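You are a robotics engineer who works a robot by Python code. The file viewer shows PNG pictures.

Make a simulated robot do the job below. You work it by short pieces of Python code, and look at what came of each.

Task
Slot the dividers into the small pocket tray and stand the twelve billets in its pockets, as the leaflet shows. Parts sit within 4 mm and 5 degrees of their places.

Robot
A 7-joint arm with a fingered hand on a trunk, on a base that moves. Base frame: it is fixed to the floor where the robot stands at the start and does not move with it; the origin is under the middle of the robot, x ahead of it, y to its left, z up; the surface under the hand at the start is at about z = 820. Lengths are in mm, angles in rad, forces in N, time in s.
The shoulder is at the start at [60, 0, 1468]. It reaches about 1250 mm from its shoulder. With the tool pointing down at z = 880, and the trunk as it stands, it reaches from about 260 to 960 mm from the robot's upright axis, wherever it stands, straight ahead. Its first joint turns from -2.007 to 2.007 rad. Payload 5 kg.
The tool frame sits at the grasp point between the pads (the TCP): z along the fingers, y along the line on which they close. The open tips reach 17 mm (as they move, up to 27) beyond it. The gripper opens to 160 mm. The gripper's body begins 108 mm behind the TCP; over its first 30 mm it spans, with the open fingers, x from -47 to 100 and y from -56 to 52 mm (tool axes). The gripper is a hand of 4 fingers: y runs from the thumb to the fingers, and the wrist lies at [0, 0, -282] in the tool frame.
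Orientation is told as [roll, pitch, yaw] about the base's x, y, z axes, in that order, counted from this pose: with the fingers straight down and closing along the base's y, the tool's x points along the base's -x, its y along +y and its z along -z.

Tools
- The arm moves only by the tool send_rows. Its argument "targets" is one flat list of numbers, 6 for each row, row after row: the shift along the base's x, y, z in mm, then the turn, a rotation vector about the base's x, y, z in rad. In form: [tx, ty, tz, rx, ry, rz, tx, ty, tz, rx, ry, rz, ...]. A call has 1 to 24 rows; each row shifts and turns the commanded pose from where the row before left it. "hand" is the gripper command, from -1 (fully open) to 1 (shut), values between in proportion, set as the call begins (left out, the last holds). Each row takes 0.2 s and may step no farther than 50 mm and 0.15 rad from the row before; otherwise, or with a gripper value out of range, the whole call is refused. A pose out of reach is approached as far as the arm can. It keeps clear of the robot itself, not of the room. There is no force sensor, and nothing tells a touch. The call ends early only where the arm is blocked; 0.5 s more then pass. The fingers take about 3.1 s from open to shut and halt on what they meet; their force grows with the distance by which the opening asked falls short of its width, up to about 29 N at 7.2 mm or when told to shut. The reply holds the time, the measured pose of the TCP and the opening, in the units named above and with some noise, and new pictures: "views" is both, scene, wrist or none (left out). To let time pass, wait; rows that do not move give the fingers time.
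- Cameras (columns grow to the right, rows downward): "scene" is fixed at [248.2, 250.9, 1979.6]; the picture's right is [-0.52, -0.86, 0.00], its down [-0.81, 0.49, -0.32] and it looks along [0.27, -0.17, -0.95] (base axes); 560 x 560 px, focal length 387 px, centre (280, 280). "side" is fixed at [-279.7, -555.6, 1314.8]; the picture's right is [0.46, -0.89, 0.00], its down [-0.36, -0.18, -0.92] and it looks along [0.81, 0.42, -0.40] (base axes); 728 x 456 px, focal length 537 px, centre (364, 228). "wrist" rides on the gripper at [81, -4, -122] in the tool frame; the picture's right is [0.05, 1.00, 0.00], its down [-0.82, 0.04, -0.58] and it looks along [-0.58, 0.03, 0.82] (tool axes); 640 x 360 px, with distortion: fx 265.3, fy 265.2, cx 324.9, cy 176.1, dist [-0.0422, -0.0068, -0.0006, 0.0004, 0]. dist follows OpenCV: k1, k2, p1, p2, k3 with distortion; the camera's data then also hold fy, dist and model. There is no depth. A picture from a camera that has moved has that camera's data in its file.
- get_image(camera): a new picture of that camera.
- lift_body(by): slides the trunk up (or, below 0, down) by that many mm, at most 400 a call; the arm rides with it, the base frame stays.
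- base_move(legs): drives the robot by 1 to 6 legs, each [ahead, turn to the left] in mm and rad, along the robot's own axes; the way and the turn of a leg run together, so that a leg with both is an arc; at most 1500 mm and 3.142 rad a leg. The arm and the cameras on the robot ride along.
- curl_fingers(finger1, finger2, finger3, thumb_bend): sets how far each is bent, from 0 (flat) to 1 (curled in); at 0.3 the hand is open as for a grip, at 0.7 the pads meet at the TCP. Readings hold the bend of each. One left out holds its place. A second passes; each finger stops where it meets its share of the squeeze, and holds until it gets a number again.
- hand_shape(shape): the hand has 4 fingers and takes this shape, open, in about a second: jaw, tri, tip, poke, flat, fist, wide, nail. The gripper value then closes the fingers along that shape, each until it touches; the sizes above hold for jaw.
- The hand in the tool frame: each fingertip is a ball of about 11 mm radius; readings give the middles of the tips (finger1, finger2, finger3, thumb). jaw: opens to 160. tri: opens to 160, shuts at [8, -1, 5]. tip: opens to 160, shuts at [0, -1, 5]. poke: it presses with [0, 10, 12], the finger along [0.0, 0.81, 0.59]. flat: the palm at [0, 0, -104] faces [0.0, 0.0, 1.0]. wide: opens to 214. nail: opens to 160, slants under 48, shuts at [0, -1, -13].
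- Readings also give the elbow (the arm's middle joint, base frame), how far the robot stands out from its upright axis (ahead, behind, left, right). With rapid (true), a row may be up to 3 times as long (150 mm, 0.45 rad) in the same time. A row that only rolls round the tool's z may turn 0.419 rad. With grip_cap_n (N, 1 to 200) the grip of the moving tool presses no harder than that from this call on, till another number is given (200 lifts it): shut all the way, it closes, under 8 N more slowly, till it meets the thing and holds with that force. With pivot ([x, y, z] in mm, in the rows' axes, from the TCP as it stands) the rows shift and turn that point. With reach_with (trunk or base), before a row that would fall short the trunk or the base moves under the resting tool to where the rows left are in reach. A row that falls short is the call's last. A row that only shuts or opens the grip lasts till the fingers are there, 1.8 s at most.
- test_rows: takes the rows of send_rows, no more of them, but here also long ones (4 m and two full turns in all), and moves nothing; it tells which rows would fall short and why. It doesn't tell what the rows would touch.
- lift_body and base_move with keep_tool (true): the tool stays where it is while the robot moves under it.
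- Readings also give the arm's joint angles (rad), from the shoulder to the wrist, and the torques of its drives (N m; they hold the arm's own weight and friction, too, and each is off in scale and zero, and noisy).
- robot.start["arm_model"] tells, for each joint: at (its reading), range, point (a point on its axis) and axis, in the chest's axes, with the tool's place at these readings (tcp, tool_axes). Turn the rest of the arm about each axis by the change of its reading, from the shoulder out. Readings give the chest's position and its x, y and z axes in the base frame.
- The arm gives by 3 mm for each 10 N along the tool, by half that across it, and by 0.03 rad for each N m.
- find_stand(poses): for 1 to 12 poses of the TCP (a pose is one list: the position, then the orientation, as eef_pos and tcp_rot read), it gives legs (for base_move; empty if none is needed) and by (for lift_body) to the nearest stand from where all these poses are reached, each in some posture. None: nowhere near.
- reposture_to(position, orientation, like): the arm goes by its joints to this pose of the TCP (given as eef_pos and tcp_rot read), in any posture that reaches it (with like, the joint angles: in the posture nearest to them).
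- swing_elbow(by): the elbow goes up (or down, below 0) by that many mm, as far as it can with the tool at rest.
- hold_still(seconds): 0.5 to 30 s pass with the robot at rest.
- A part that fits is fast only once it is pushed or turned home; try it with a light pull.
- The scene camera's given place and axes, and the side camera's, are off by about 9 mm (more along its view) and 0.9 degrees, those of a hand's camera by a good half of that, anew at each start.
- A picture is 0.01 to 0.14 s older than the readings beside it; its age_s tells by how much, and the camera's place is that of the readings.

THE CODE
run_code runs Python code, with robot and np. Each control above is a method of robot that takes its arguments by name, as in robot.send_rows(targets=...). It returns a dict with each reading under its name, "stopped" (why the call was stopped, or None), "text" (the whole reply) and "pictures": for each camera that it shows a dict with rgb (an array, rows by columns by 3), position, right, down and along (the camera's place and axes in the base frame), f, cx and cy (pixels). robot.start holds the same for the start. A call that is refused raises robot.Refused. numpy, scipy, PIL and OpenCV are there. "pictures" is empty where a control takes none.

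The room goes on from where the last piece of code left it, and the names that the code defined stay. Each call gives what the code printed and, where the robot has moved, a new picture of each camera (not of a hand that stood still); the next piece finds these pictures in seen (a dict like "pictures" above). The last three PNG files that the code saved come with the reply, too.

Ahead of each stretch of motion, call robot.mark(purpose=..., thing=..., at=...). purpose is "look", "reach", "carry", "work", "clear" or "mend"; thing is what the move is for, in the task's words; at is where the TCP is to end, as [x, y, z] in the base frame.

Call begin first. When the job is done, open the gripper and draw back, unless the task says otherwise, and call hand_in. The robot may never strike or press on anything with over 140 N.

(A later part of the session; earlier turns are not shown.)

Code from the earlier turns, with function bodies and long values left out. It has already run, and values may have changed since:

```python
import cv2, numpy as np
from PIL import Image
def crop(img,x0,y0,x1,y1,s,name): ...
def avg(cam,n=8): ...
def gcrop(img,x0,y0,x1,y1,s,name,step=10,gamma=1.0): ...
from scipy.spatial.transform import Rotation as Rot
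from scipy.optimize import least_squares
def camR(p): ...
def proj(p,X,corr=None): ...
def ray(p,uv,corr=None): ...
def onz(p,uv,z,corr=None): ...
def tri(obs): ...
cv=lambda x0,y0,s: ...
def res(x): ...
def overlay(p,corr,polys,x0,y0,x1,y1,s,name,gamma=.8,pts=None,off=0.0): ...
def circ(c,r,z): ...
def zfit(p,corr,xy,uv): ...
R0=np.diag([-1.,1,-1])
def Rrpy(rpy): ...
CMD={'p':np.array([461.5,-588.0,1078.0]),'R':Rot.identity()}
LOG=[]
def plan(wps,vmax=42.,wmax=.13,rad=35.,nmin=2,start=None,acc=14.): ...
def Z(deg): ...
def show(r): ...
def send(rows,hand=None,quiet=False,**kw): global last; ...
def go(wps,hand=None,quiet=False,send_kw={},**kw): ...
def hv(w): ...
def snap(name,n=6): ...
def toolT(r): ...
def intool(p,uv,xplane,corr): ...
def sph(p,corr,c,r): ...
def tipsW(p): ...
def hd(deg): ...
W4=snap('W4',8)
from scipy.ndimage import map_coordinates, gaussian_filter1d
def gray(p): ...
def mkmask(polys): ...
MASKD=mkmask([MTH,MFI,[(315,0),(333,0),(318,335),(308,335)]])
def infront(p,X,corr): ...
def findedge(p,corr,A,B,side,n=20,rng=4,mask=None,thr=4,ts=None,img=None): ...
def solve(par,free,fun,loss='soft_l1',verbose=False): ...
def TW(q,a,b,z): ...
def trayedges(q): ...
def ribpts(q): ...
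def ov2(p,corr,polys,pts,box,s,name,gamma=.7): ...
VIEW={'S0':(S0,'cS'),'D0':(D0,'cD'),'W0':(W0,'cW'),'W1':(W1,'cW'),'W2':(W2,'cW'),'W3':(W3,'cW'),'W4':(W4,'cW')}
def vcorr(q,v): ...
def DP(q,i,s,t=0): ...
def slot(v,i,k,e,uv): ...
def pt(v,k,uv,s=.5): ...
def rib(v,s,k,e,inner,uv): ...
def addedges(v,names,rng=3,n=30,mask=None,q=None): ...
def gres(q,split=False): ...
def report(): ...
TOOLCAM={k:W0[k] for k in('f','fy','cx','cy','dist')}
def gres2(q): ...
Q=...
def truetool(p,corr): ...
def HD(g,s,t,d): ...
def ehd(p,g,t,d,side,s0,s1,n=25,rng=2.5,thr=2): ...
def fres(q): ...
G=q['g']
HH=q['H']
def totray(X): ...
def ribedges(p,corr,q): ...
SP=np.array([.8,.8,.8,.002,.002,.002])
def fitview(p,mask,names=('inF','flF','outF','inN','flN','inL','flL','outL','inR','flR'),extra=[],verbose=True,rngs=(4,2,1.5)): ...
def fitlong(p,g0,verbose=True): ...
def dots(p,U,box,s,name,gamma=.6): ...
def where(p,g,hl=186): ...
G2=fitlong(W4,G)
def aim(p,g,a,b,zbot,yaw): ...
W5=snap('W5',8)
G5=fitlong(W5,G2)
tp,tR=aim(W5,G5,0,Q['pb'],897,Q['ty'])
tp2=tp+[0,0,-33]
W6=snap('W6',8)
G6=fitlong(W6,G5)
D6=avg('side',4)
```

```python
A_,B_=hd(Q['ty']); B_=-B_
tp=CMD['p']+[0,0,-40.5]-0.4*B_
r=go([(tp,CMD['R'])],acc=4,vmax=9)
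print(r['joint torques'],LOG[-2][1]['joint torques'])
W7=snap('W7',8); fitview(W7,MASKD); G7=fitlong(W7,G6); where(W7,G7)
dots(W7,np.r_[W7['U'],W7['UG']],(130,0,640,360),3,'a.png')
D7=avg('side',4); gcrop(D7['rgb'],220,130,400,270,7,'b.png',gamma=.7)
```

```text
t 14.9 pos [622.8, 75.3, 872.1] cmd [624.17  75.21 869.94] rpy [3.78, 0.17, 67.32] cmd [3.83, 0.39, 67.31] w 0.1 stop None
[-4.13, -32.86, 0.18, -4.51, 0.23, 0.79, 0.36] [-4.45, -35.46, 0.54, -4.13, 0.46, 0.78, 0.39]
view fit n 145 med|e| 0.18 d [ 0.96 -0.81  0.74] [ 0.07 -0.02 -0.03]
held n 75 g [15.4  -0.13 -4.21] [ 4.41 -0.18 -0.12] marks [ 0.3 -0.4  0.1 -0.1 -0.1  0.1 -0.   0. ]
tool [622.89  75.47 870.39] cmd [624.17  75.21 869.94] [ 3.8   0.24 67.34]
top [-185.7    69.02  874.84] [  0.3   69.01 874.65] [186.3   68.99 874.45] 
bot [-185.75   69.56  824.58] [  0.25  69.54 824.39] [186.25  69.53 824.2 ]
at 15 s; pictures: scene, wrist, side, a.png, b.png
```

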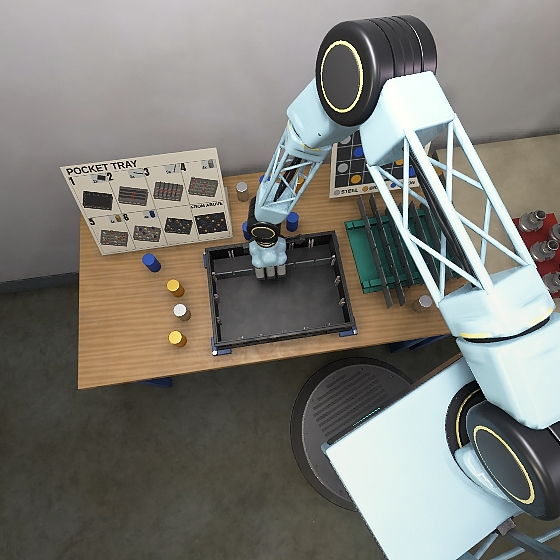

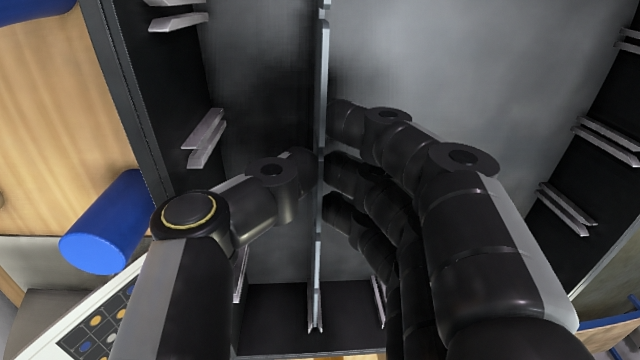

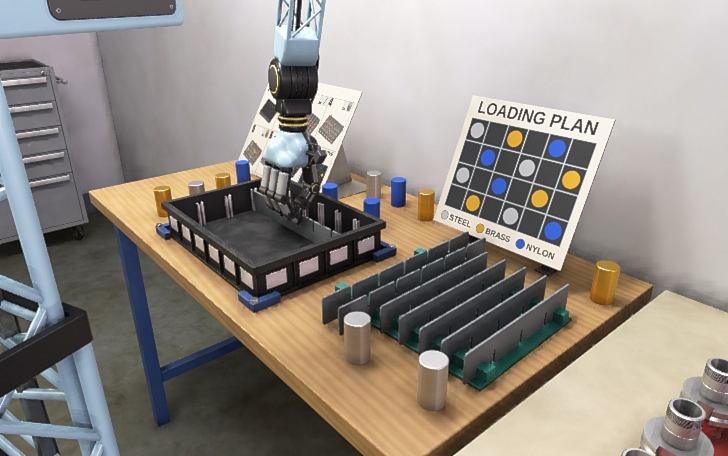

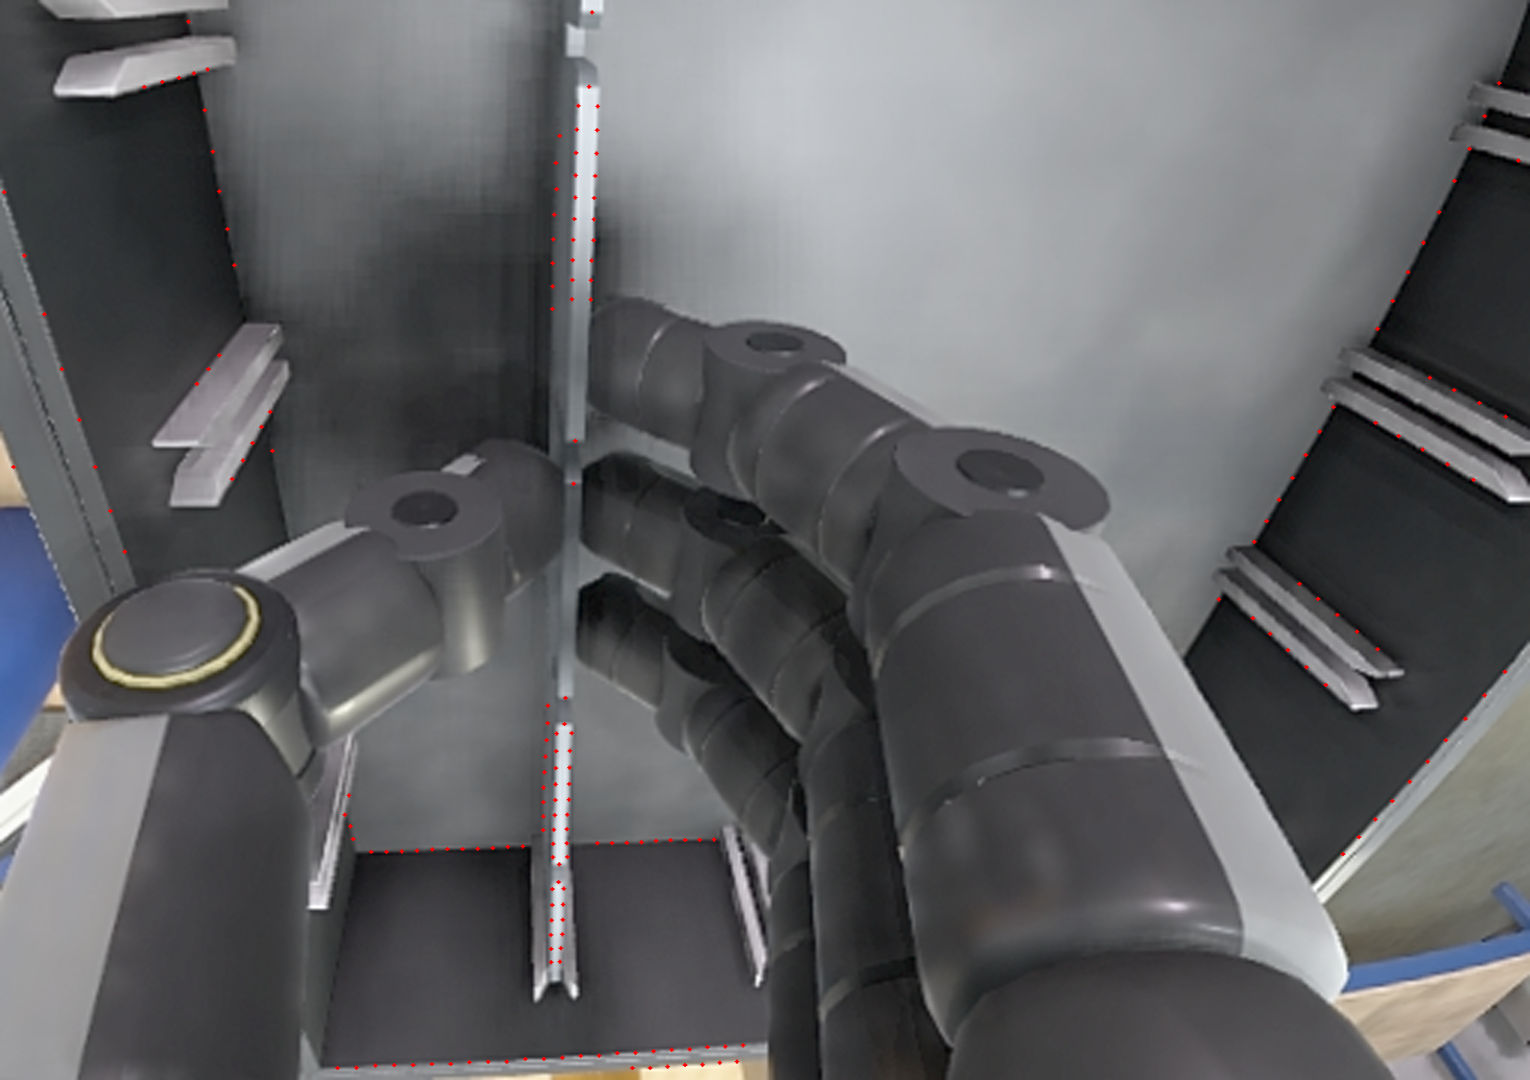

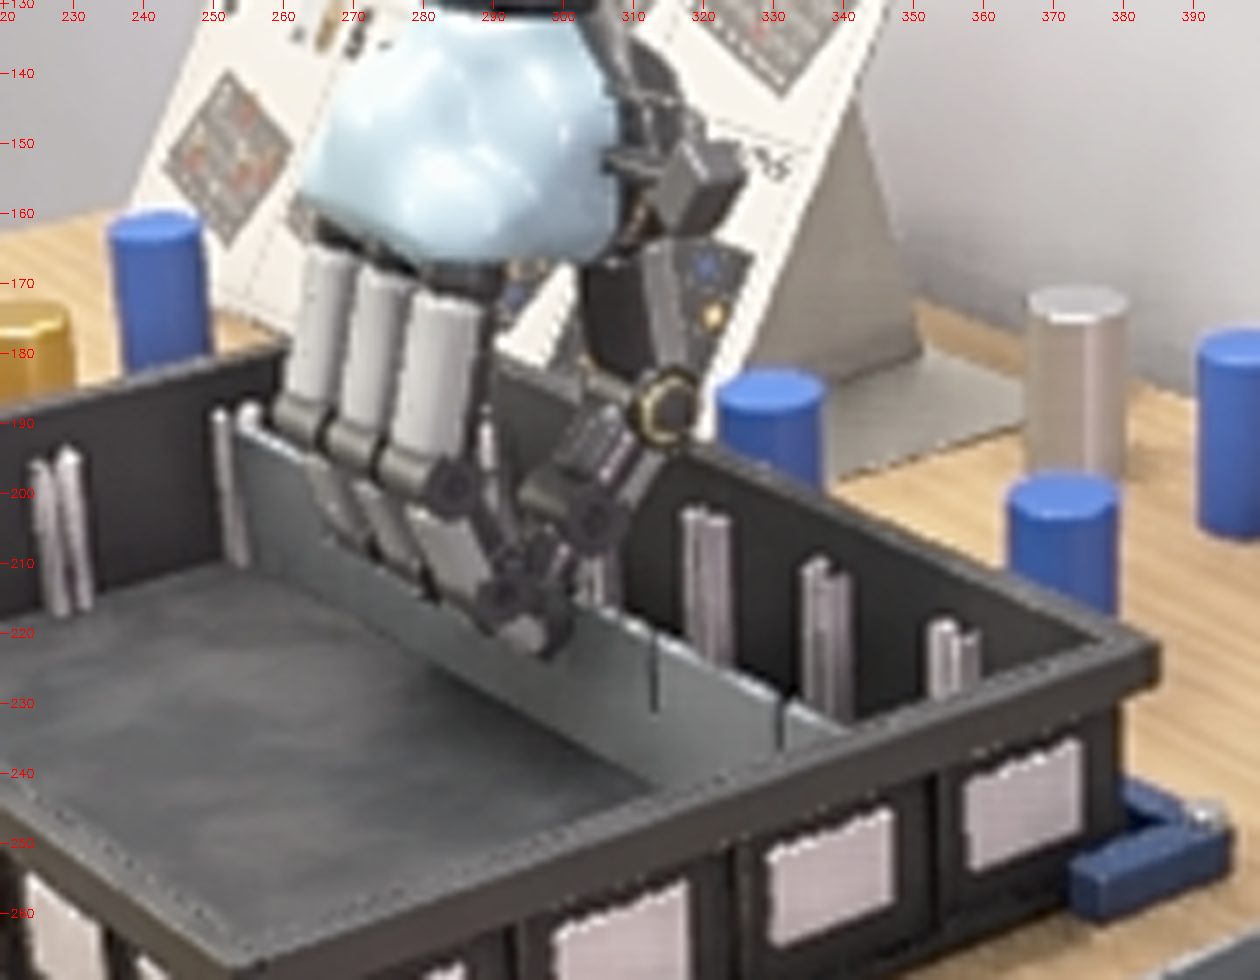

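```python
for v in('W1','W2','W3'):
    p=VIEW[v][0]; p['corr']=vcorr(Q,v); Pt,Rt=truetool(p,p['corr']); print(v,Pt-p['cmd']['p'],Rot.from_matrix(Rt@R0).as_euler('xyz',degrees=True),(DP(Q,0,0)-Pt)@Rt)
OFF=np.array([-0.8,0.2,-1.2])
def pregrasp(i,s=15.5,y=-1.2,z=899):
    p=DP(Q,i,s,-y)-OFF; p[2]=z; return p
robot.mark(purpose='clear',thing='long divider 1',at=list(CMD['p']+[0,0,60]))
r=send([[0]*6],hand=hv(11),quiet=True)
up=CMD['p']+[0,0,85]; Rnow=CMD['R']
tp=pregrasp(1); over=tp.copy(); over[2]=955
robot.mark(purpose='reach',thing='long divider 2',at=[tp[0],tp[1],874])
r=go([(up,Rnow,45),(over,Z(-20.6),45),(tp,Z(-20.6))])
W8=snap('W8',6)
import inspect
def rackfit(p,i):
    Pt,Rt=truetool(p,Q['cW']); c=(DP(Q,i,0)-Pt)@Rt; Rg=Rot.from_matrix(Rt.T@Z(Q['div%d'%i][2]).as_matrix()@R0).as_rotvec()
    return np.r_[c,Rg]
g0=rackfit(W8,1); print(g0[:3],np.degrees(g0[3:])); g=fitlong(W8,g0)
dots(W8,W8['UG'],(200,0,440,340),3.2,'a.png')
```

```text
W1 [-0.43  0.07 -2.48] [  0.01   0.07 -19.69] [-1.29  1.28 55.5 ]
W2 [-0.91  0.33 -1.44] [ -0.02   0.07 -19.68] [15.23 -1.61 20.57]
W3 [-0.97 -0.45 -0.76] [ -0.02  -0.06 -19.61] [15.45 -0.84 -3.29]
t 19.9 pos [523.7, -244.6, 897.4] cmd [ 524.11 -243.63  899.  ] rpy [0.17, 0.11, -20.4] cmd [0.0, 0.0, -20.6] w 10.5 stop None
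[15.64  0.04 19.38] [ 0.13 -0.14 -0.11]
held n 69 g [16.71 -0.73 19.72] [ 0.12  0.18 -0.06] marks [ 0.   0.3 -0.6 -0.2 -0.   0.1  0.1 -0.2]
at 20 s; pictures: scene, wrist, side, a.png
```

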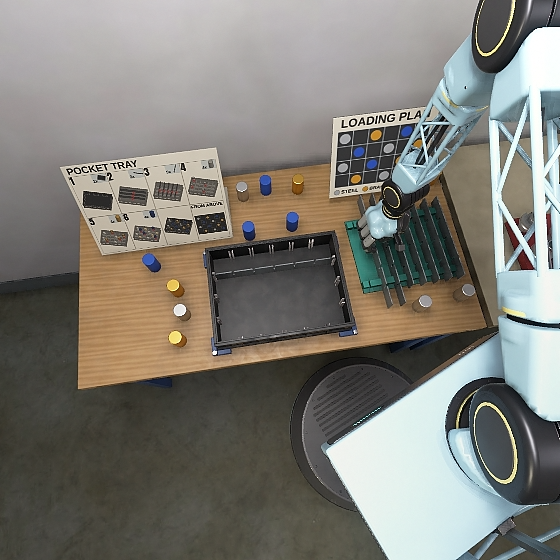

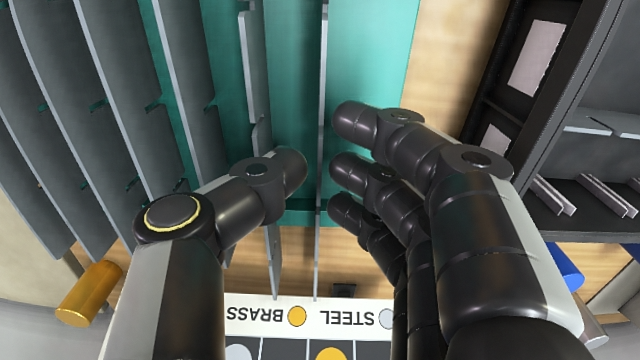

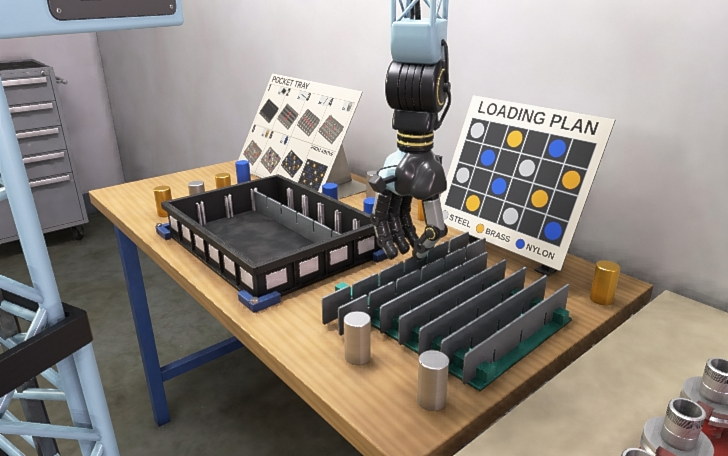

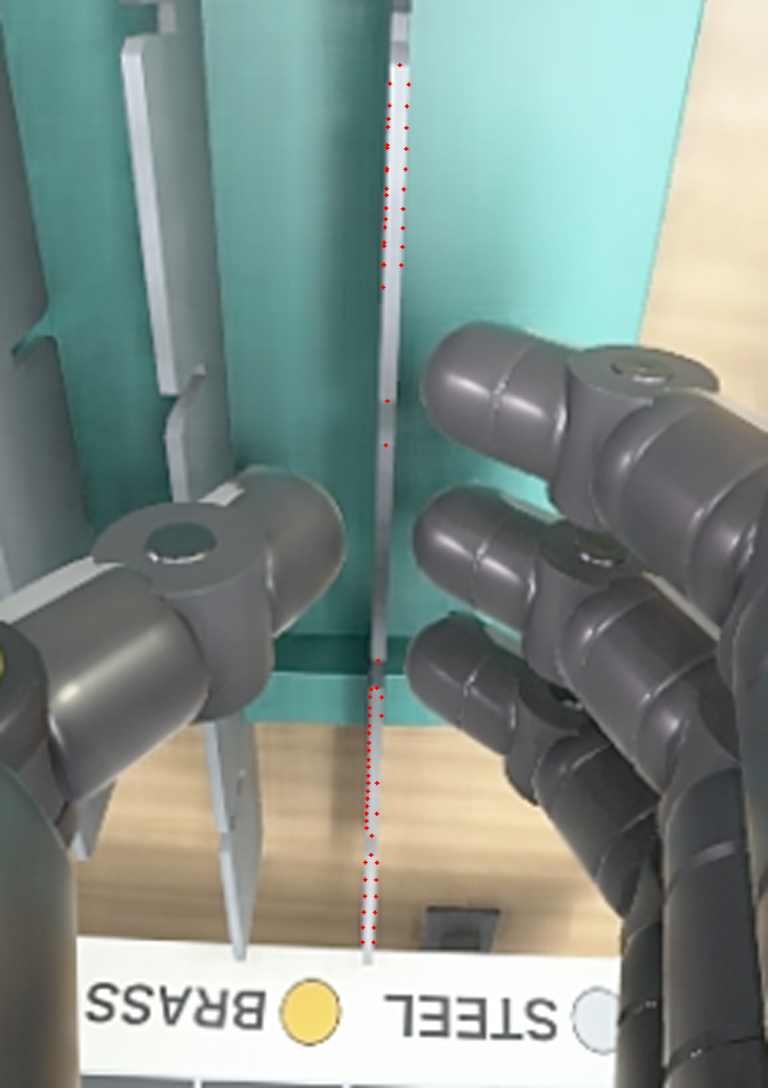

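```python
def grab(g,yaw,bias=1.5,ztop=-4.0):
    h,l=hd(yaw); tp=CMD['p']+l*(g[1]+1.0); tp[2]-=g[2]-ztop-0.3
    r=go([(tp+l*bias+[0,0,2.5],CMD['R'])],acc=8,quiet=True)
    r=send(np.r_[[np.r_[(tp-CMD['p'])/2,0,0,0]]*2,[[0]*6]],hand=1,grip_cap_n=15)
def ff(g,a,b,zbot,yaw,off,roff=(0,0,0)):
    Rn=Z(yaw).as_matrix()@R0@Rot.from_rotvec(g[3:]).as_matrix().T
    return TW(Q,a,b,zbot+HH)-Rn@g[:3]-off, Rot.from_rotvec(np.radians(roff))*Rot.from_matrix(Rn@R0)
grab(g,-20.4)
W9=snap('W9',4); g9=fitlong(W9,np.r_[g[0],-1,-4,0.01,0,0])
assert abs(g9[2]+4)<2.5
gg=np.r_[g9[0],G5[1],g9[2]-.3,G5[3:]]
tp,tR=ff(gg,0,0,902,Q['ty'],np.array([-1.3,0.3,-0.7]),(0,0.1,0.1))
robot.mark(purpose='carry',thing='long divider 2',at=[tp[0],tp[1],871])
up=CMD['p'].copy(); up[2]=980; mid=tp.copy(); mid[2]=980
r=go([(up,CMD['R'],30),(mid,tR,30),(tp,tR)],acc=10)
print(r['joint angles'])
W10=snap('W10',8); fitview(W10,MASKD,names=('inF','outF','inN','flN','inL','flL','outL')); G10=fitlong(W10,gg); where(W10,G10)
dots(W10,np.r_[W10['U'],W10['UG']],(80,0,600,360),3,'a.png')
```

```text
t 22.0 pos [524.7, -243.2, 875.2] cmd [ 524.2  -243.38  875.58] rpy [0.17, 0.11, -20.4] cmd [0.0, 0.0, -20.6] w 0.0 stop None
held n 66 g [17.15 -2.1  -1.73] [ 0.84 -0.03 -0.07] marks [-0.1  0.3 -0.  -0.2  0.1 -0.2  0.3  0.1]
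t 26.3 pos [560.9, 102.3, 950.5] cmd [561.05 102.97 950.89] rpy [4.07, -0.06, 67.55] cmd [4.15, 0.24, 67.57] w 0.0 stop None
[0.052, 1.052, 0.258, 2.039, -0.976, 0.23, -1.695]
view fit n 153 med|e| 0.13 d [ 0.72 -0.99 -0.21] [-0.12  0.04  0.04]
held n 71 g [16.85 -0.95 -1.52] [ 0.33 -0.19 -0.05] marks [ 0.  -0.1  0.3 -0.1 -0.2 -0.   0.2 -0.1]
tool [560.27 102.66 950.46] cmd [561.05 102.97 950.89] [ 4.23 -0.12 67.55]
top [-186.07    1.92  950.88] [ -0.07   1.45 951.87] [185.92   0.99 952.87] 
bot [-185.81   -1.51  900.73] [  0.19  -1.97 901.73] [186.18  -2.43 902.73]
at 26 s; pictures: scene, wrist, side, a.png
```

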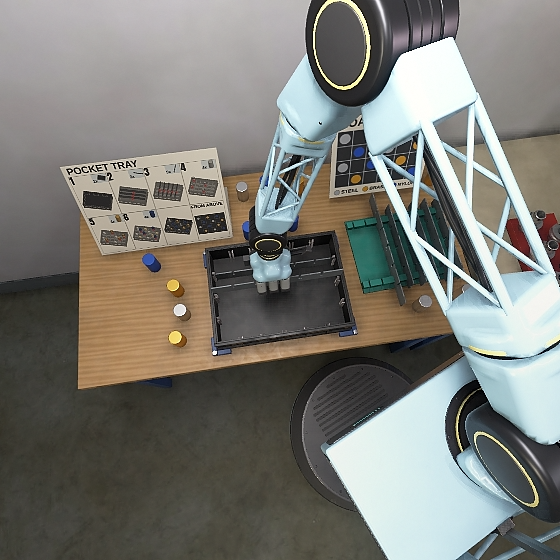

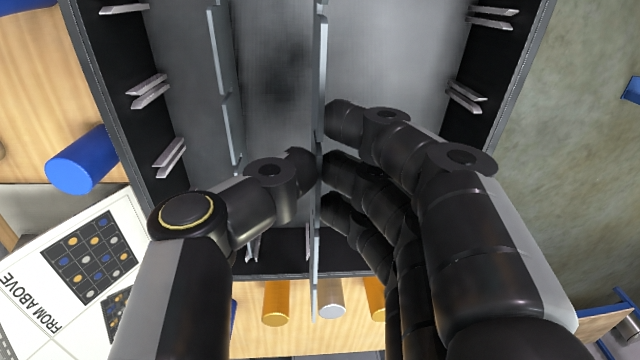

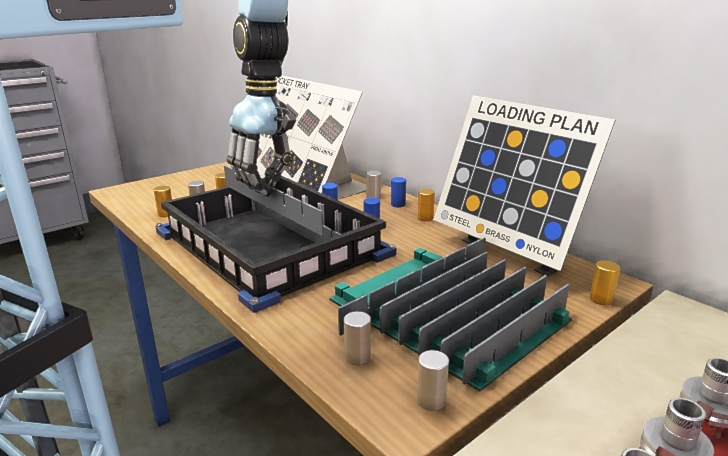

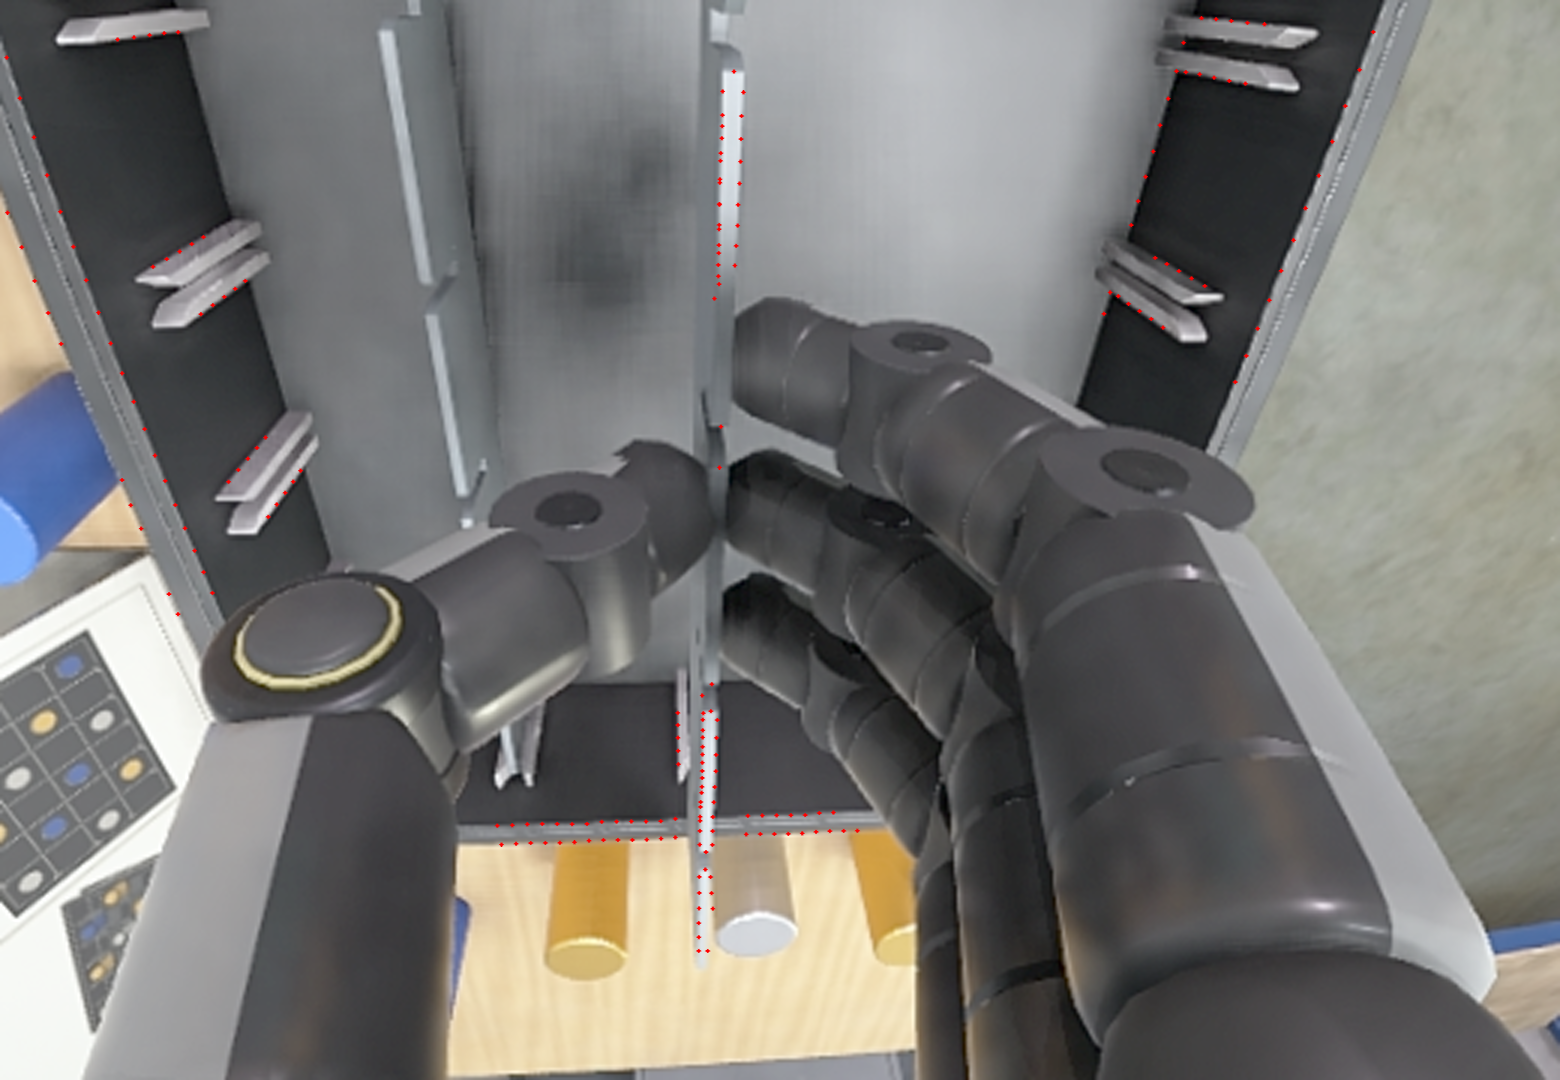

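```python
def strip(p,name,box=(300,0,340,340)):
    x0,y0,x1,y1=box; c=p['rgb'][y0:y1,x0:x1]; c=(255*(c/255.)**.7).astype(np.uint8)
    return cv2.resize(c,None,fx=10,fy=3,interpolation=cv2.INTER_CUBIC)
def drawg(p,g,hl=186,box=(300,0,340,340)):
    c=strip(p,None,box).copy()
    for t,d_ in[(-1.5,HH),(1.5,0),(-1.5,0)]:
        u=(proj(TOOLCAM,[HD(g,s_,t,d_) for s_ in np.arange(-70,hl,7)],Q['cW'])-box[:2])*[10,3]
        for z in u: cv2.circle(c,tuple(np.round(z).astype(int)),1,(255,0,0) if d_ else (0,0,255),-1)
    return c
ims=[strip(W10,None)]
for rx in(4,5,6):
    g_=G10.copy(); g_[3]=np.radians(rx); ims.append(drawg(W10,g_))
Image.fromarray(np.hstack(ims)).save('a.png')
```

```text
at 26 s; pictures: a.png
```

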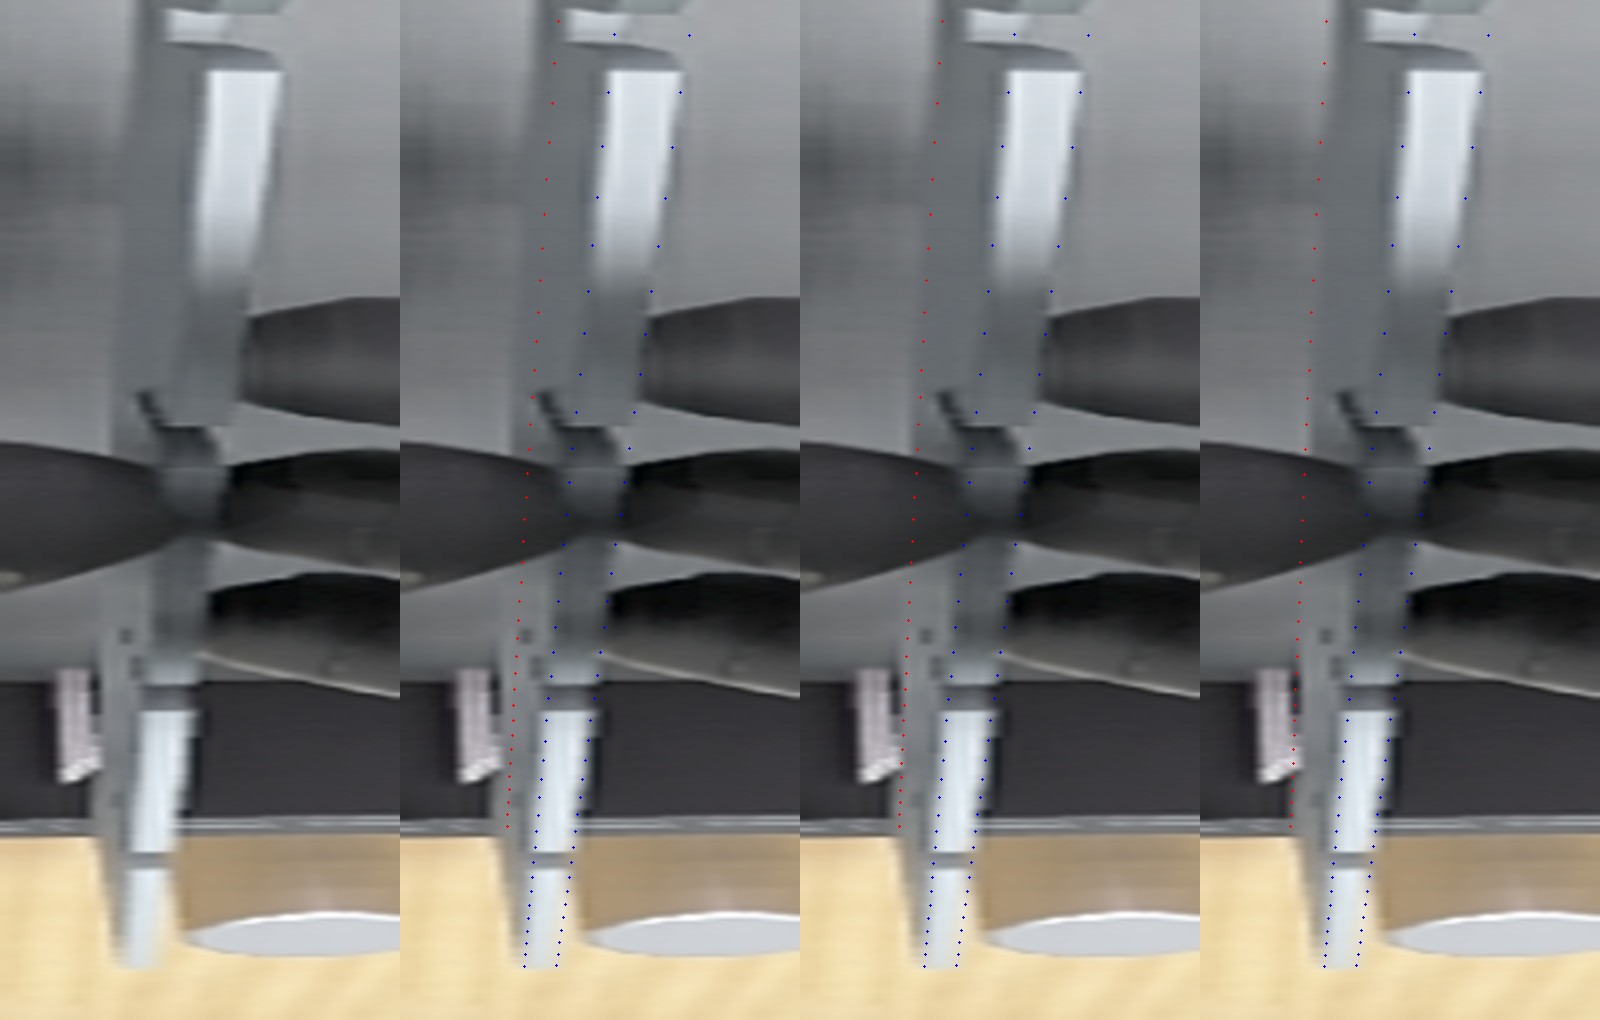

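```python
g_=G10.copy(); g_[3]=np.radians(5.8); G10=fitlong(W10,g_); where(W10,G10)
tp,tR=aim(W10,G10,0,-0.2,898,Q['ty']); tp2=tp+[0,0,-32]; print(tp,tR.as_euler('xyz',degrees=True))
r=go([(tp,tR,1),(tp2,tR)],acc=3,vmax=7)
NM=('inF','outF','inN','flN','inL','flL','outL')
W11=snap('W11',6); fitview(W11,MASKD,names=NM); G11=fitlong(W11,G10); where(W11,G11)
dots(W11,np.r_[W11['U'],W11['UG']],(80,0,600,360),3,'a.png')
```

```text
held n 68 g [16.85 -0.95 -1.51] [ 5.73 -0.2  -0.06] marks [ 0.  -0.1  0.3 -0.1 -0.2 -0.   0.2 -0.1]
tool [560.27 102.66 950.46] cmd [561.05 102.97 950.89] [ 4.23 -0.12 67.55]
top [-186.07    1.95  950.85] [ -0.07   1.46 951.86] [185.93   0.96 952.88] 
bot [-185.79    3.27  900.61] [  0.21   2.77 901.62] [186.2    2.28 902.63]
[559.55 103.67 947.22] [ 5.65  0.55 67.43]
t 28.1 pos [559.0, 102.4, 915.6] cmd [559.55 103.67 915.22] rpy [5.56, 0.52, 67.49] cmd [5.65, 0.55, 67.43] w 0.0 stop None
view fit n 173 med|e| 0.15 d [ 0.23  0.36 -0.49] [-0.01  0.    0.01]
held n 71 g [16.88 -0.98 -1.58] [ 5.53 -0.22  0.03] marks [-0.  -0.1  0.2 -0.2 -0.1  0.   0.1  0. ]
tool [558.88 103.1  914.85] cmd [559.55 103.67 915.22] [ 5.49  0.43 67.57]
top [-186.22    0.36  917.17] [ -0.22   0.08 916.46] [185.78  -0.2  915.74] 
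bot [-186.41    0.4   866.91] [ -0.41   0.11 866.2 ] [185.59  -0.17 865.48]
at 28 s; pictures: scene, wrist, side, a.png
```

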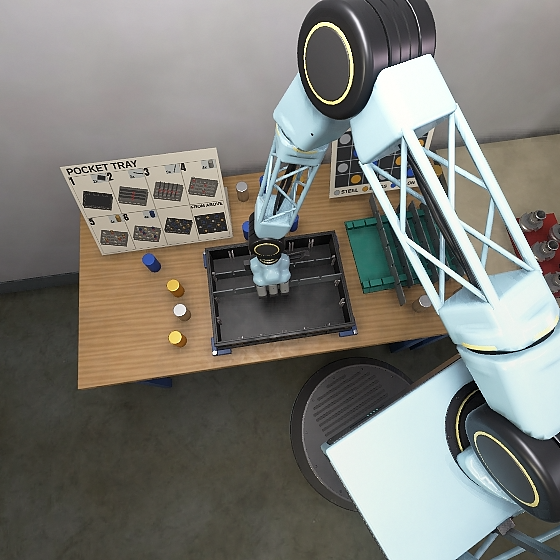

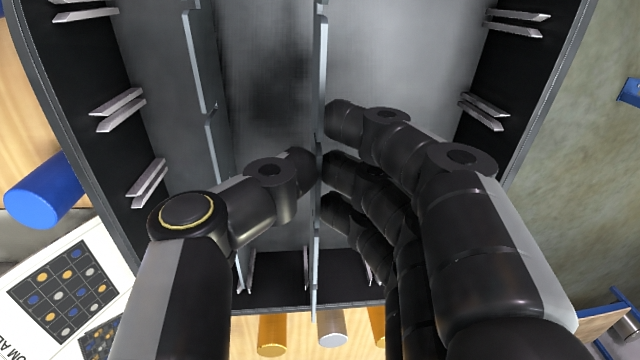

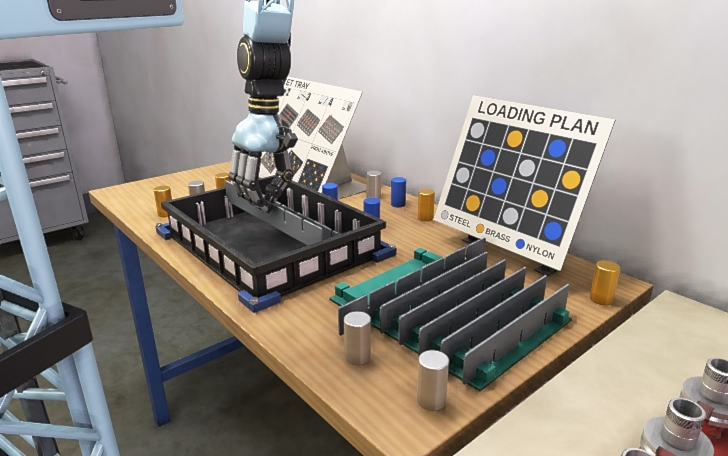

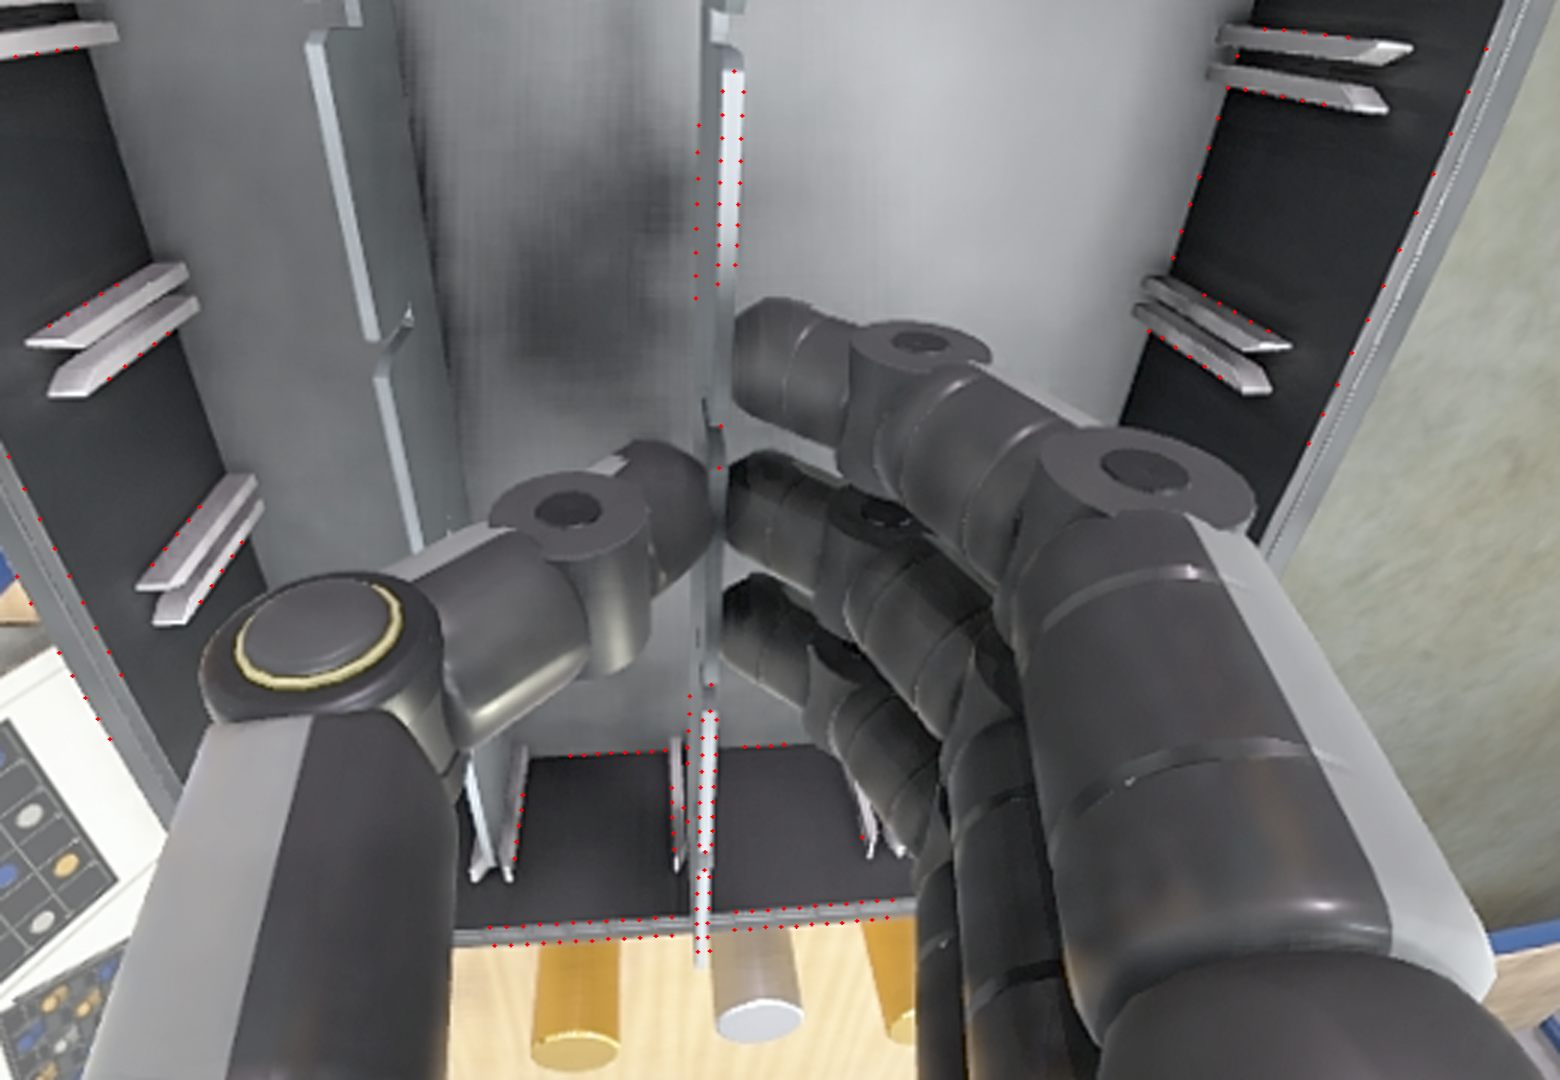

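```python
tp,tR=aim(W11,G11,0,0,Q['zf']-1.3,Q['ty'])
r=go([(tp,tR)],acc=4,vmax=9)
W12=snap('W12',6); fitview(W12,MASKD,names=NM); G12=fitlong(W12,G11); Pt,Rt=where(W12,G12)
zb=[(Pt+Rt@HD(G12,s_,0,HH))[2] for s_ in(-186,186)]
assert max(abs(np.array(zb)-Q['zf']))<1.3
robot.mark(purpose='clear',thing='long divider 2',at=list(CMD['p']+[0,0,60]))
r=send([[0]*6],hand=hv(8),quiet=True)
up=CMD['p']+[0,0,85]; Rnow=CMD['R']
tp=pregrasp(2,s=14.5,y=-2.0); over=tp.copy(); over[2]=955
robot.mark(purpose='reach',thing='long divider 3',at=[tp[0],tp[1],874])
r=go([(up,Rnow,45),(over,Z(-20.6),45),(tp,Z(-20.6))])
W13=snap('W13',6)
g0=rackfit(W13,2); print(g0[:3],np.degrees(g0[3:])); g=fitlong(W13,g0)
dots(W13,W13['UG'],(200,0,440,340),3.2,'a.png')
```

```text
t 29.8 pos [561.1, 102.8, 872.2] cmd [559.58 103.89 872.27] rpy [5.56, 0.52, 67.55] cmd [5.68, 0.33, 67.34] w 0.0 stop None
view fit n 153 med|e| 0.15 d [ 0.8   0.04 -0.28] [ 0.06  0.07 -0.07]
held n 73 g [17.05 -0.88 -1.82] [ 5.23 -0.5   0.13] marks [-0.  -0.   1.2 -0.4  0.2 -0.1  0.1 -0.2]
tool [559.71 103.22 872.39] cmd [559.58 103.89 872.27] [ 5.46  0.4  67.6 ]
top [-185.95    0.7   873.93] [  0.05   0.72 874.23] [186.05   0.73 874.53] 
bot [-185.87    0.5   823.67] [  0.13   0.51 823.97] [186.13   0.53 824.27]
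t 34.9 pos [510.1, -282.1, 899.0] cmd [ 509.62 -280.17  899.  ] rpy [0.29, 0.29, -20.8] cmd [0.0, 0.0, -20.6] w 6.8 stop None
[17.13  0.12 22.  ] [ 0.33 -0.13 -0.35]
held n 68 g [16.77  0.04 21.61] [ 0.06 -0.14 -0.37] marks [-0.   0.1 -0.1 -0.1 -0.1  0.2 -0.2 -0. ]
at 35 s; pictures: scene, wrist, side, a.png
```

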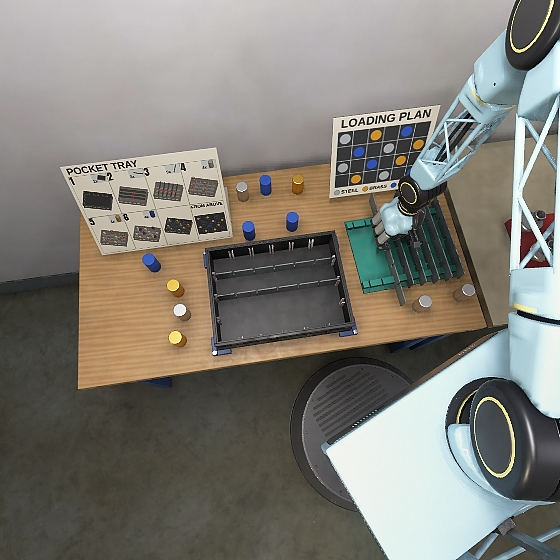

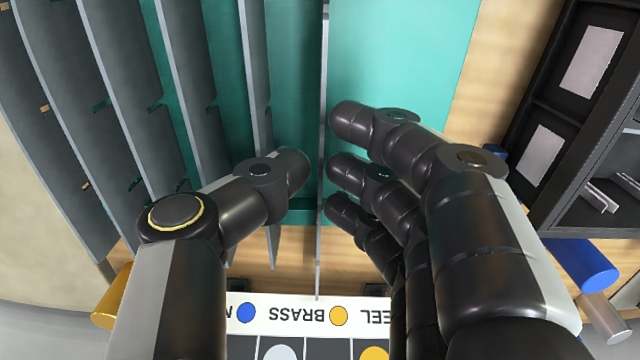

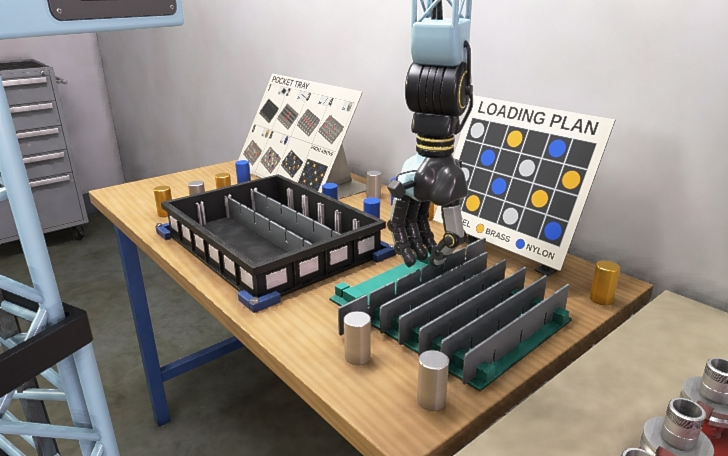

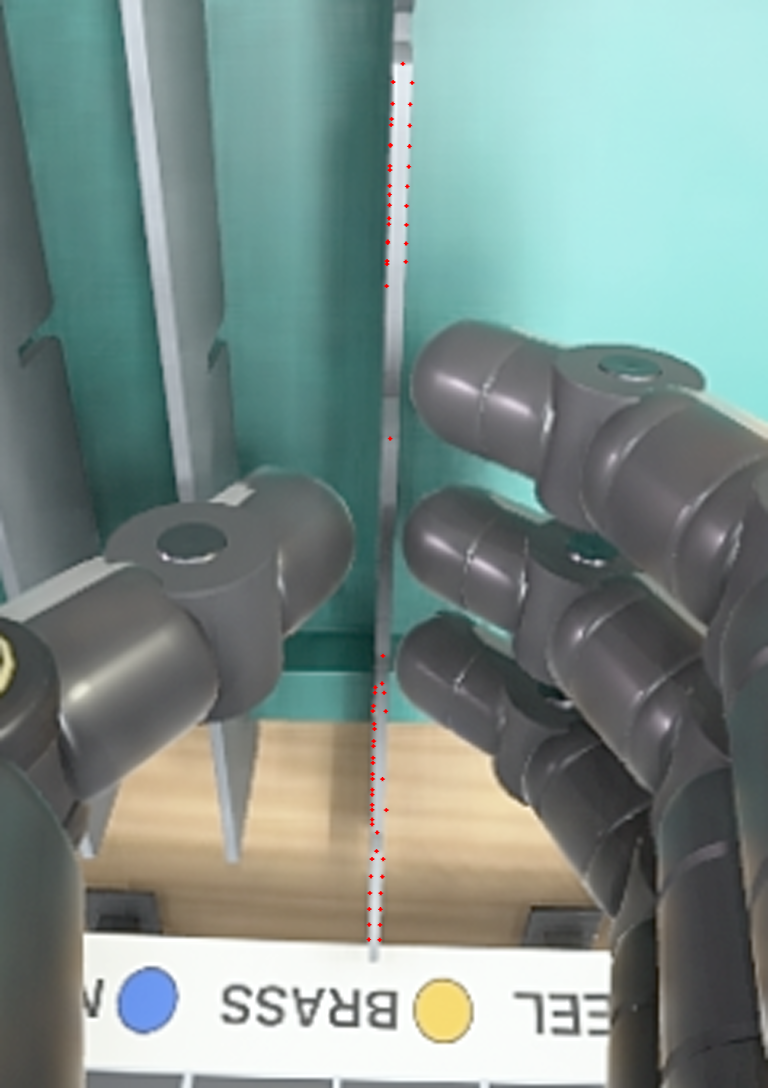

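```python
def grab(g,yaw,bias=0.7,ztop=-4.0):
    h,l=hd(yaw); tp=CMD['p']+l*(g[1]+1.0); tp[2]-=g[2]-ztop
    Rn=Rot.from_rotvec([0,0,-g[5]])*CMD['R']
    r=go([(tp+l*bias+[0,0,1.0],Rn)],acc=8,quiet=True)
    r=send(np.r_[[np.r_[(tp-CMD['p']),0,0,0]],[[0]*6]],hand=1,grip_cap_n=15)
def tiltscan(p,g,hl=186):
    im=gray(p); sc_=[]; rs=np.arange(1.6,9,.2); S_=np.r_[np.arange(-55,5,2),np.arange(60,hl-6,3)]
    for rx in rs:
        g_=g.copy(); g_[3]=np.radians(rx); u=proj(TOOLCAM,[HD(g_,s_,-1.5,HH) for s_ in S_],Q['cW'])-.5
        a=map_coordinates(im,[u[:,1],u[:,0]-.7],order=1);b=map_coordinates(im,[u[:,1],u[:,0]+.7],order=1)
        sc_.append(np.mean(np.minimum(abs(a-b),12)))
    sc_=np.array(sc_); m=rs>2.6; best=rs[m][np.argmax(sc_[m])]; print('tilt',best.round(1),sc_[::2].round(0)); g_=g.copy(); g_[3]=np.radians(best); return g_
tiltscan(W10,G10); tiltscan(W5,G5)
grab(g,-20.4)
W14=snap('W14',4); g14=fitlong(W14,np.r_[g[0],-1,-3.5,0.01,0,0])
assert abs(g14[2]+4)<2.7
gg=np.r_[g14[0]-.1,-0.6,g14[2],np.radians([4.7,-.2,0])]
tp,tR=ff(gg,0,-Q['pb'],902,Q['ty'],np.array([-.7,-0.3,-0.4]),(0,0.2,0.0))
robot.mark(purpose='carry',thing='long divider 3',at=[tp[0],tp[1],871])
up=CMD['p'].copy(); up[2]=980; mid=tp.copy(); mid[2]=980
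r=go([(up,CMD['R'],30),(mid,tR,30),(tp,tR)],acc=10)
NM2=('inF','outF','inN','flN','inL','outL')
W15=snap('W15',8); fitview(W15,MASKD,names=NM2); G15=fitlong(W15,gg); G15=fitlong(W15,tiltscan(W15,G15)); where(W15,G15)
dots(W15,np.r_[W15['U'],W15['UG']],(0,0,520,360),3,'a.png')
```

```text
tilt 5.6 [7. 6. 4. 3. 3. 3. 3. 5. 7. 8. 9. 8. 6. 5. 6. 5. 4. 3. 4.]
tilt 4.0 [4. 3. 3. 5. 7. 8. 9. 8. 6. 6. 4. 4. 4. 4. 4. 5. 5. 5. 5.]
t 36.8 pos [510.7, -278.8, 873.2] cmd [ 509.98 -279.19  873.39] rpy [0.17, 0.11, -20.23] cmd [0.0, 0.0, -20.23] w 0.0 stop None
held n 65 g [15.97 -1.2  -4.61] [ 0.28 -0.21  0.12] marks [-0.  -0.   0.3 -0.5 -0.  -0.1  0.2 -0.2]
t 41.1 pos [495.0, 126.6, 947.4] cmd [495.62 129.1  948.06] rpy [4.98, 0.29, 67.32] cmd [4.88, 0.28, 67.46] w 0.0 stop None
view fit n 164 med|e| 0.14 d [ 0.38 -0.76 -0.47] [-0.08  0.12 -0.04]
held n 66 g [15.9  -1.17 -4.84] [ 5.   -0.68 -0.96] marks [-0.   0.2 -0.2  0.2 -0.  -0.1 -0.   0. ]
tilt 5.0 [10.  8.  6.  5.  4.  5.  5.  6.  7.  7.  6.  6.  5.  4.  4.  3.  4.  4.  5.]
held n 69 g [15.89 -1.16 -4.8 ] [ 6.36 -0.71 -1.01] marks [ 0.   0.1 -0.3  0.2 -0.  -0.1  0.  -0.1]
tool [494.88 126.94 947.1 ] cmd [495.62 129.1  948.06] [ 5.15  0.24 67.3 ]
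top [-187.72  -65.1   950.21] [ -1.74 -67.8  951.84] [184.23 -70.5  953.48] 
bot [-187.26  -64.04  899.96] [ -1.29 -66.74 901.59] [184.69 -69.44 903.23]
at 41 s; pictures: scene, wrist, side, a.png
```

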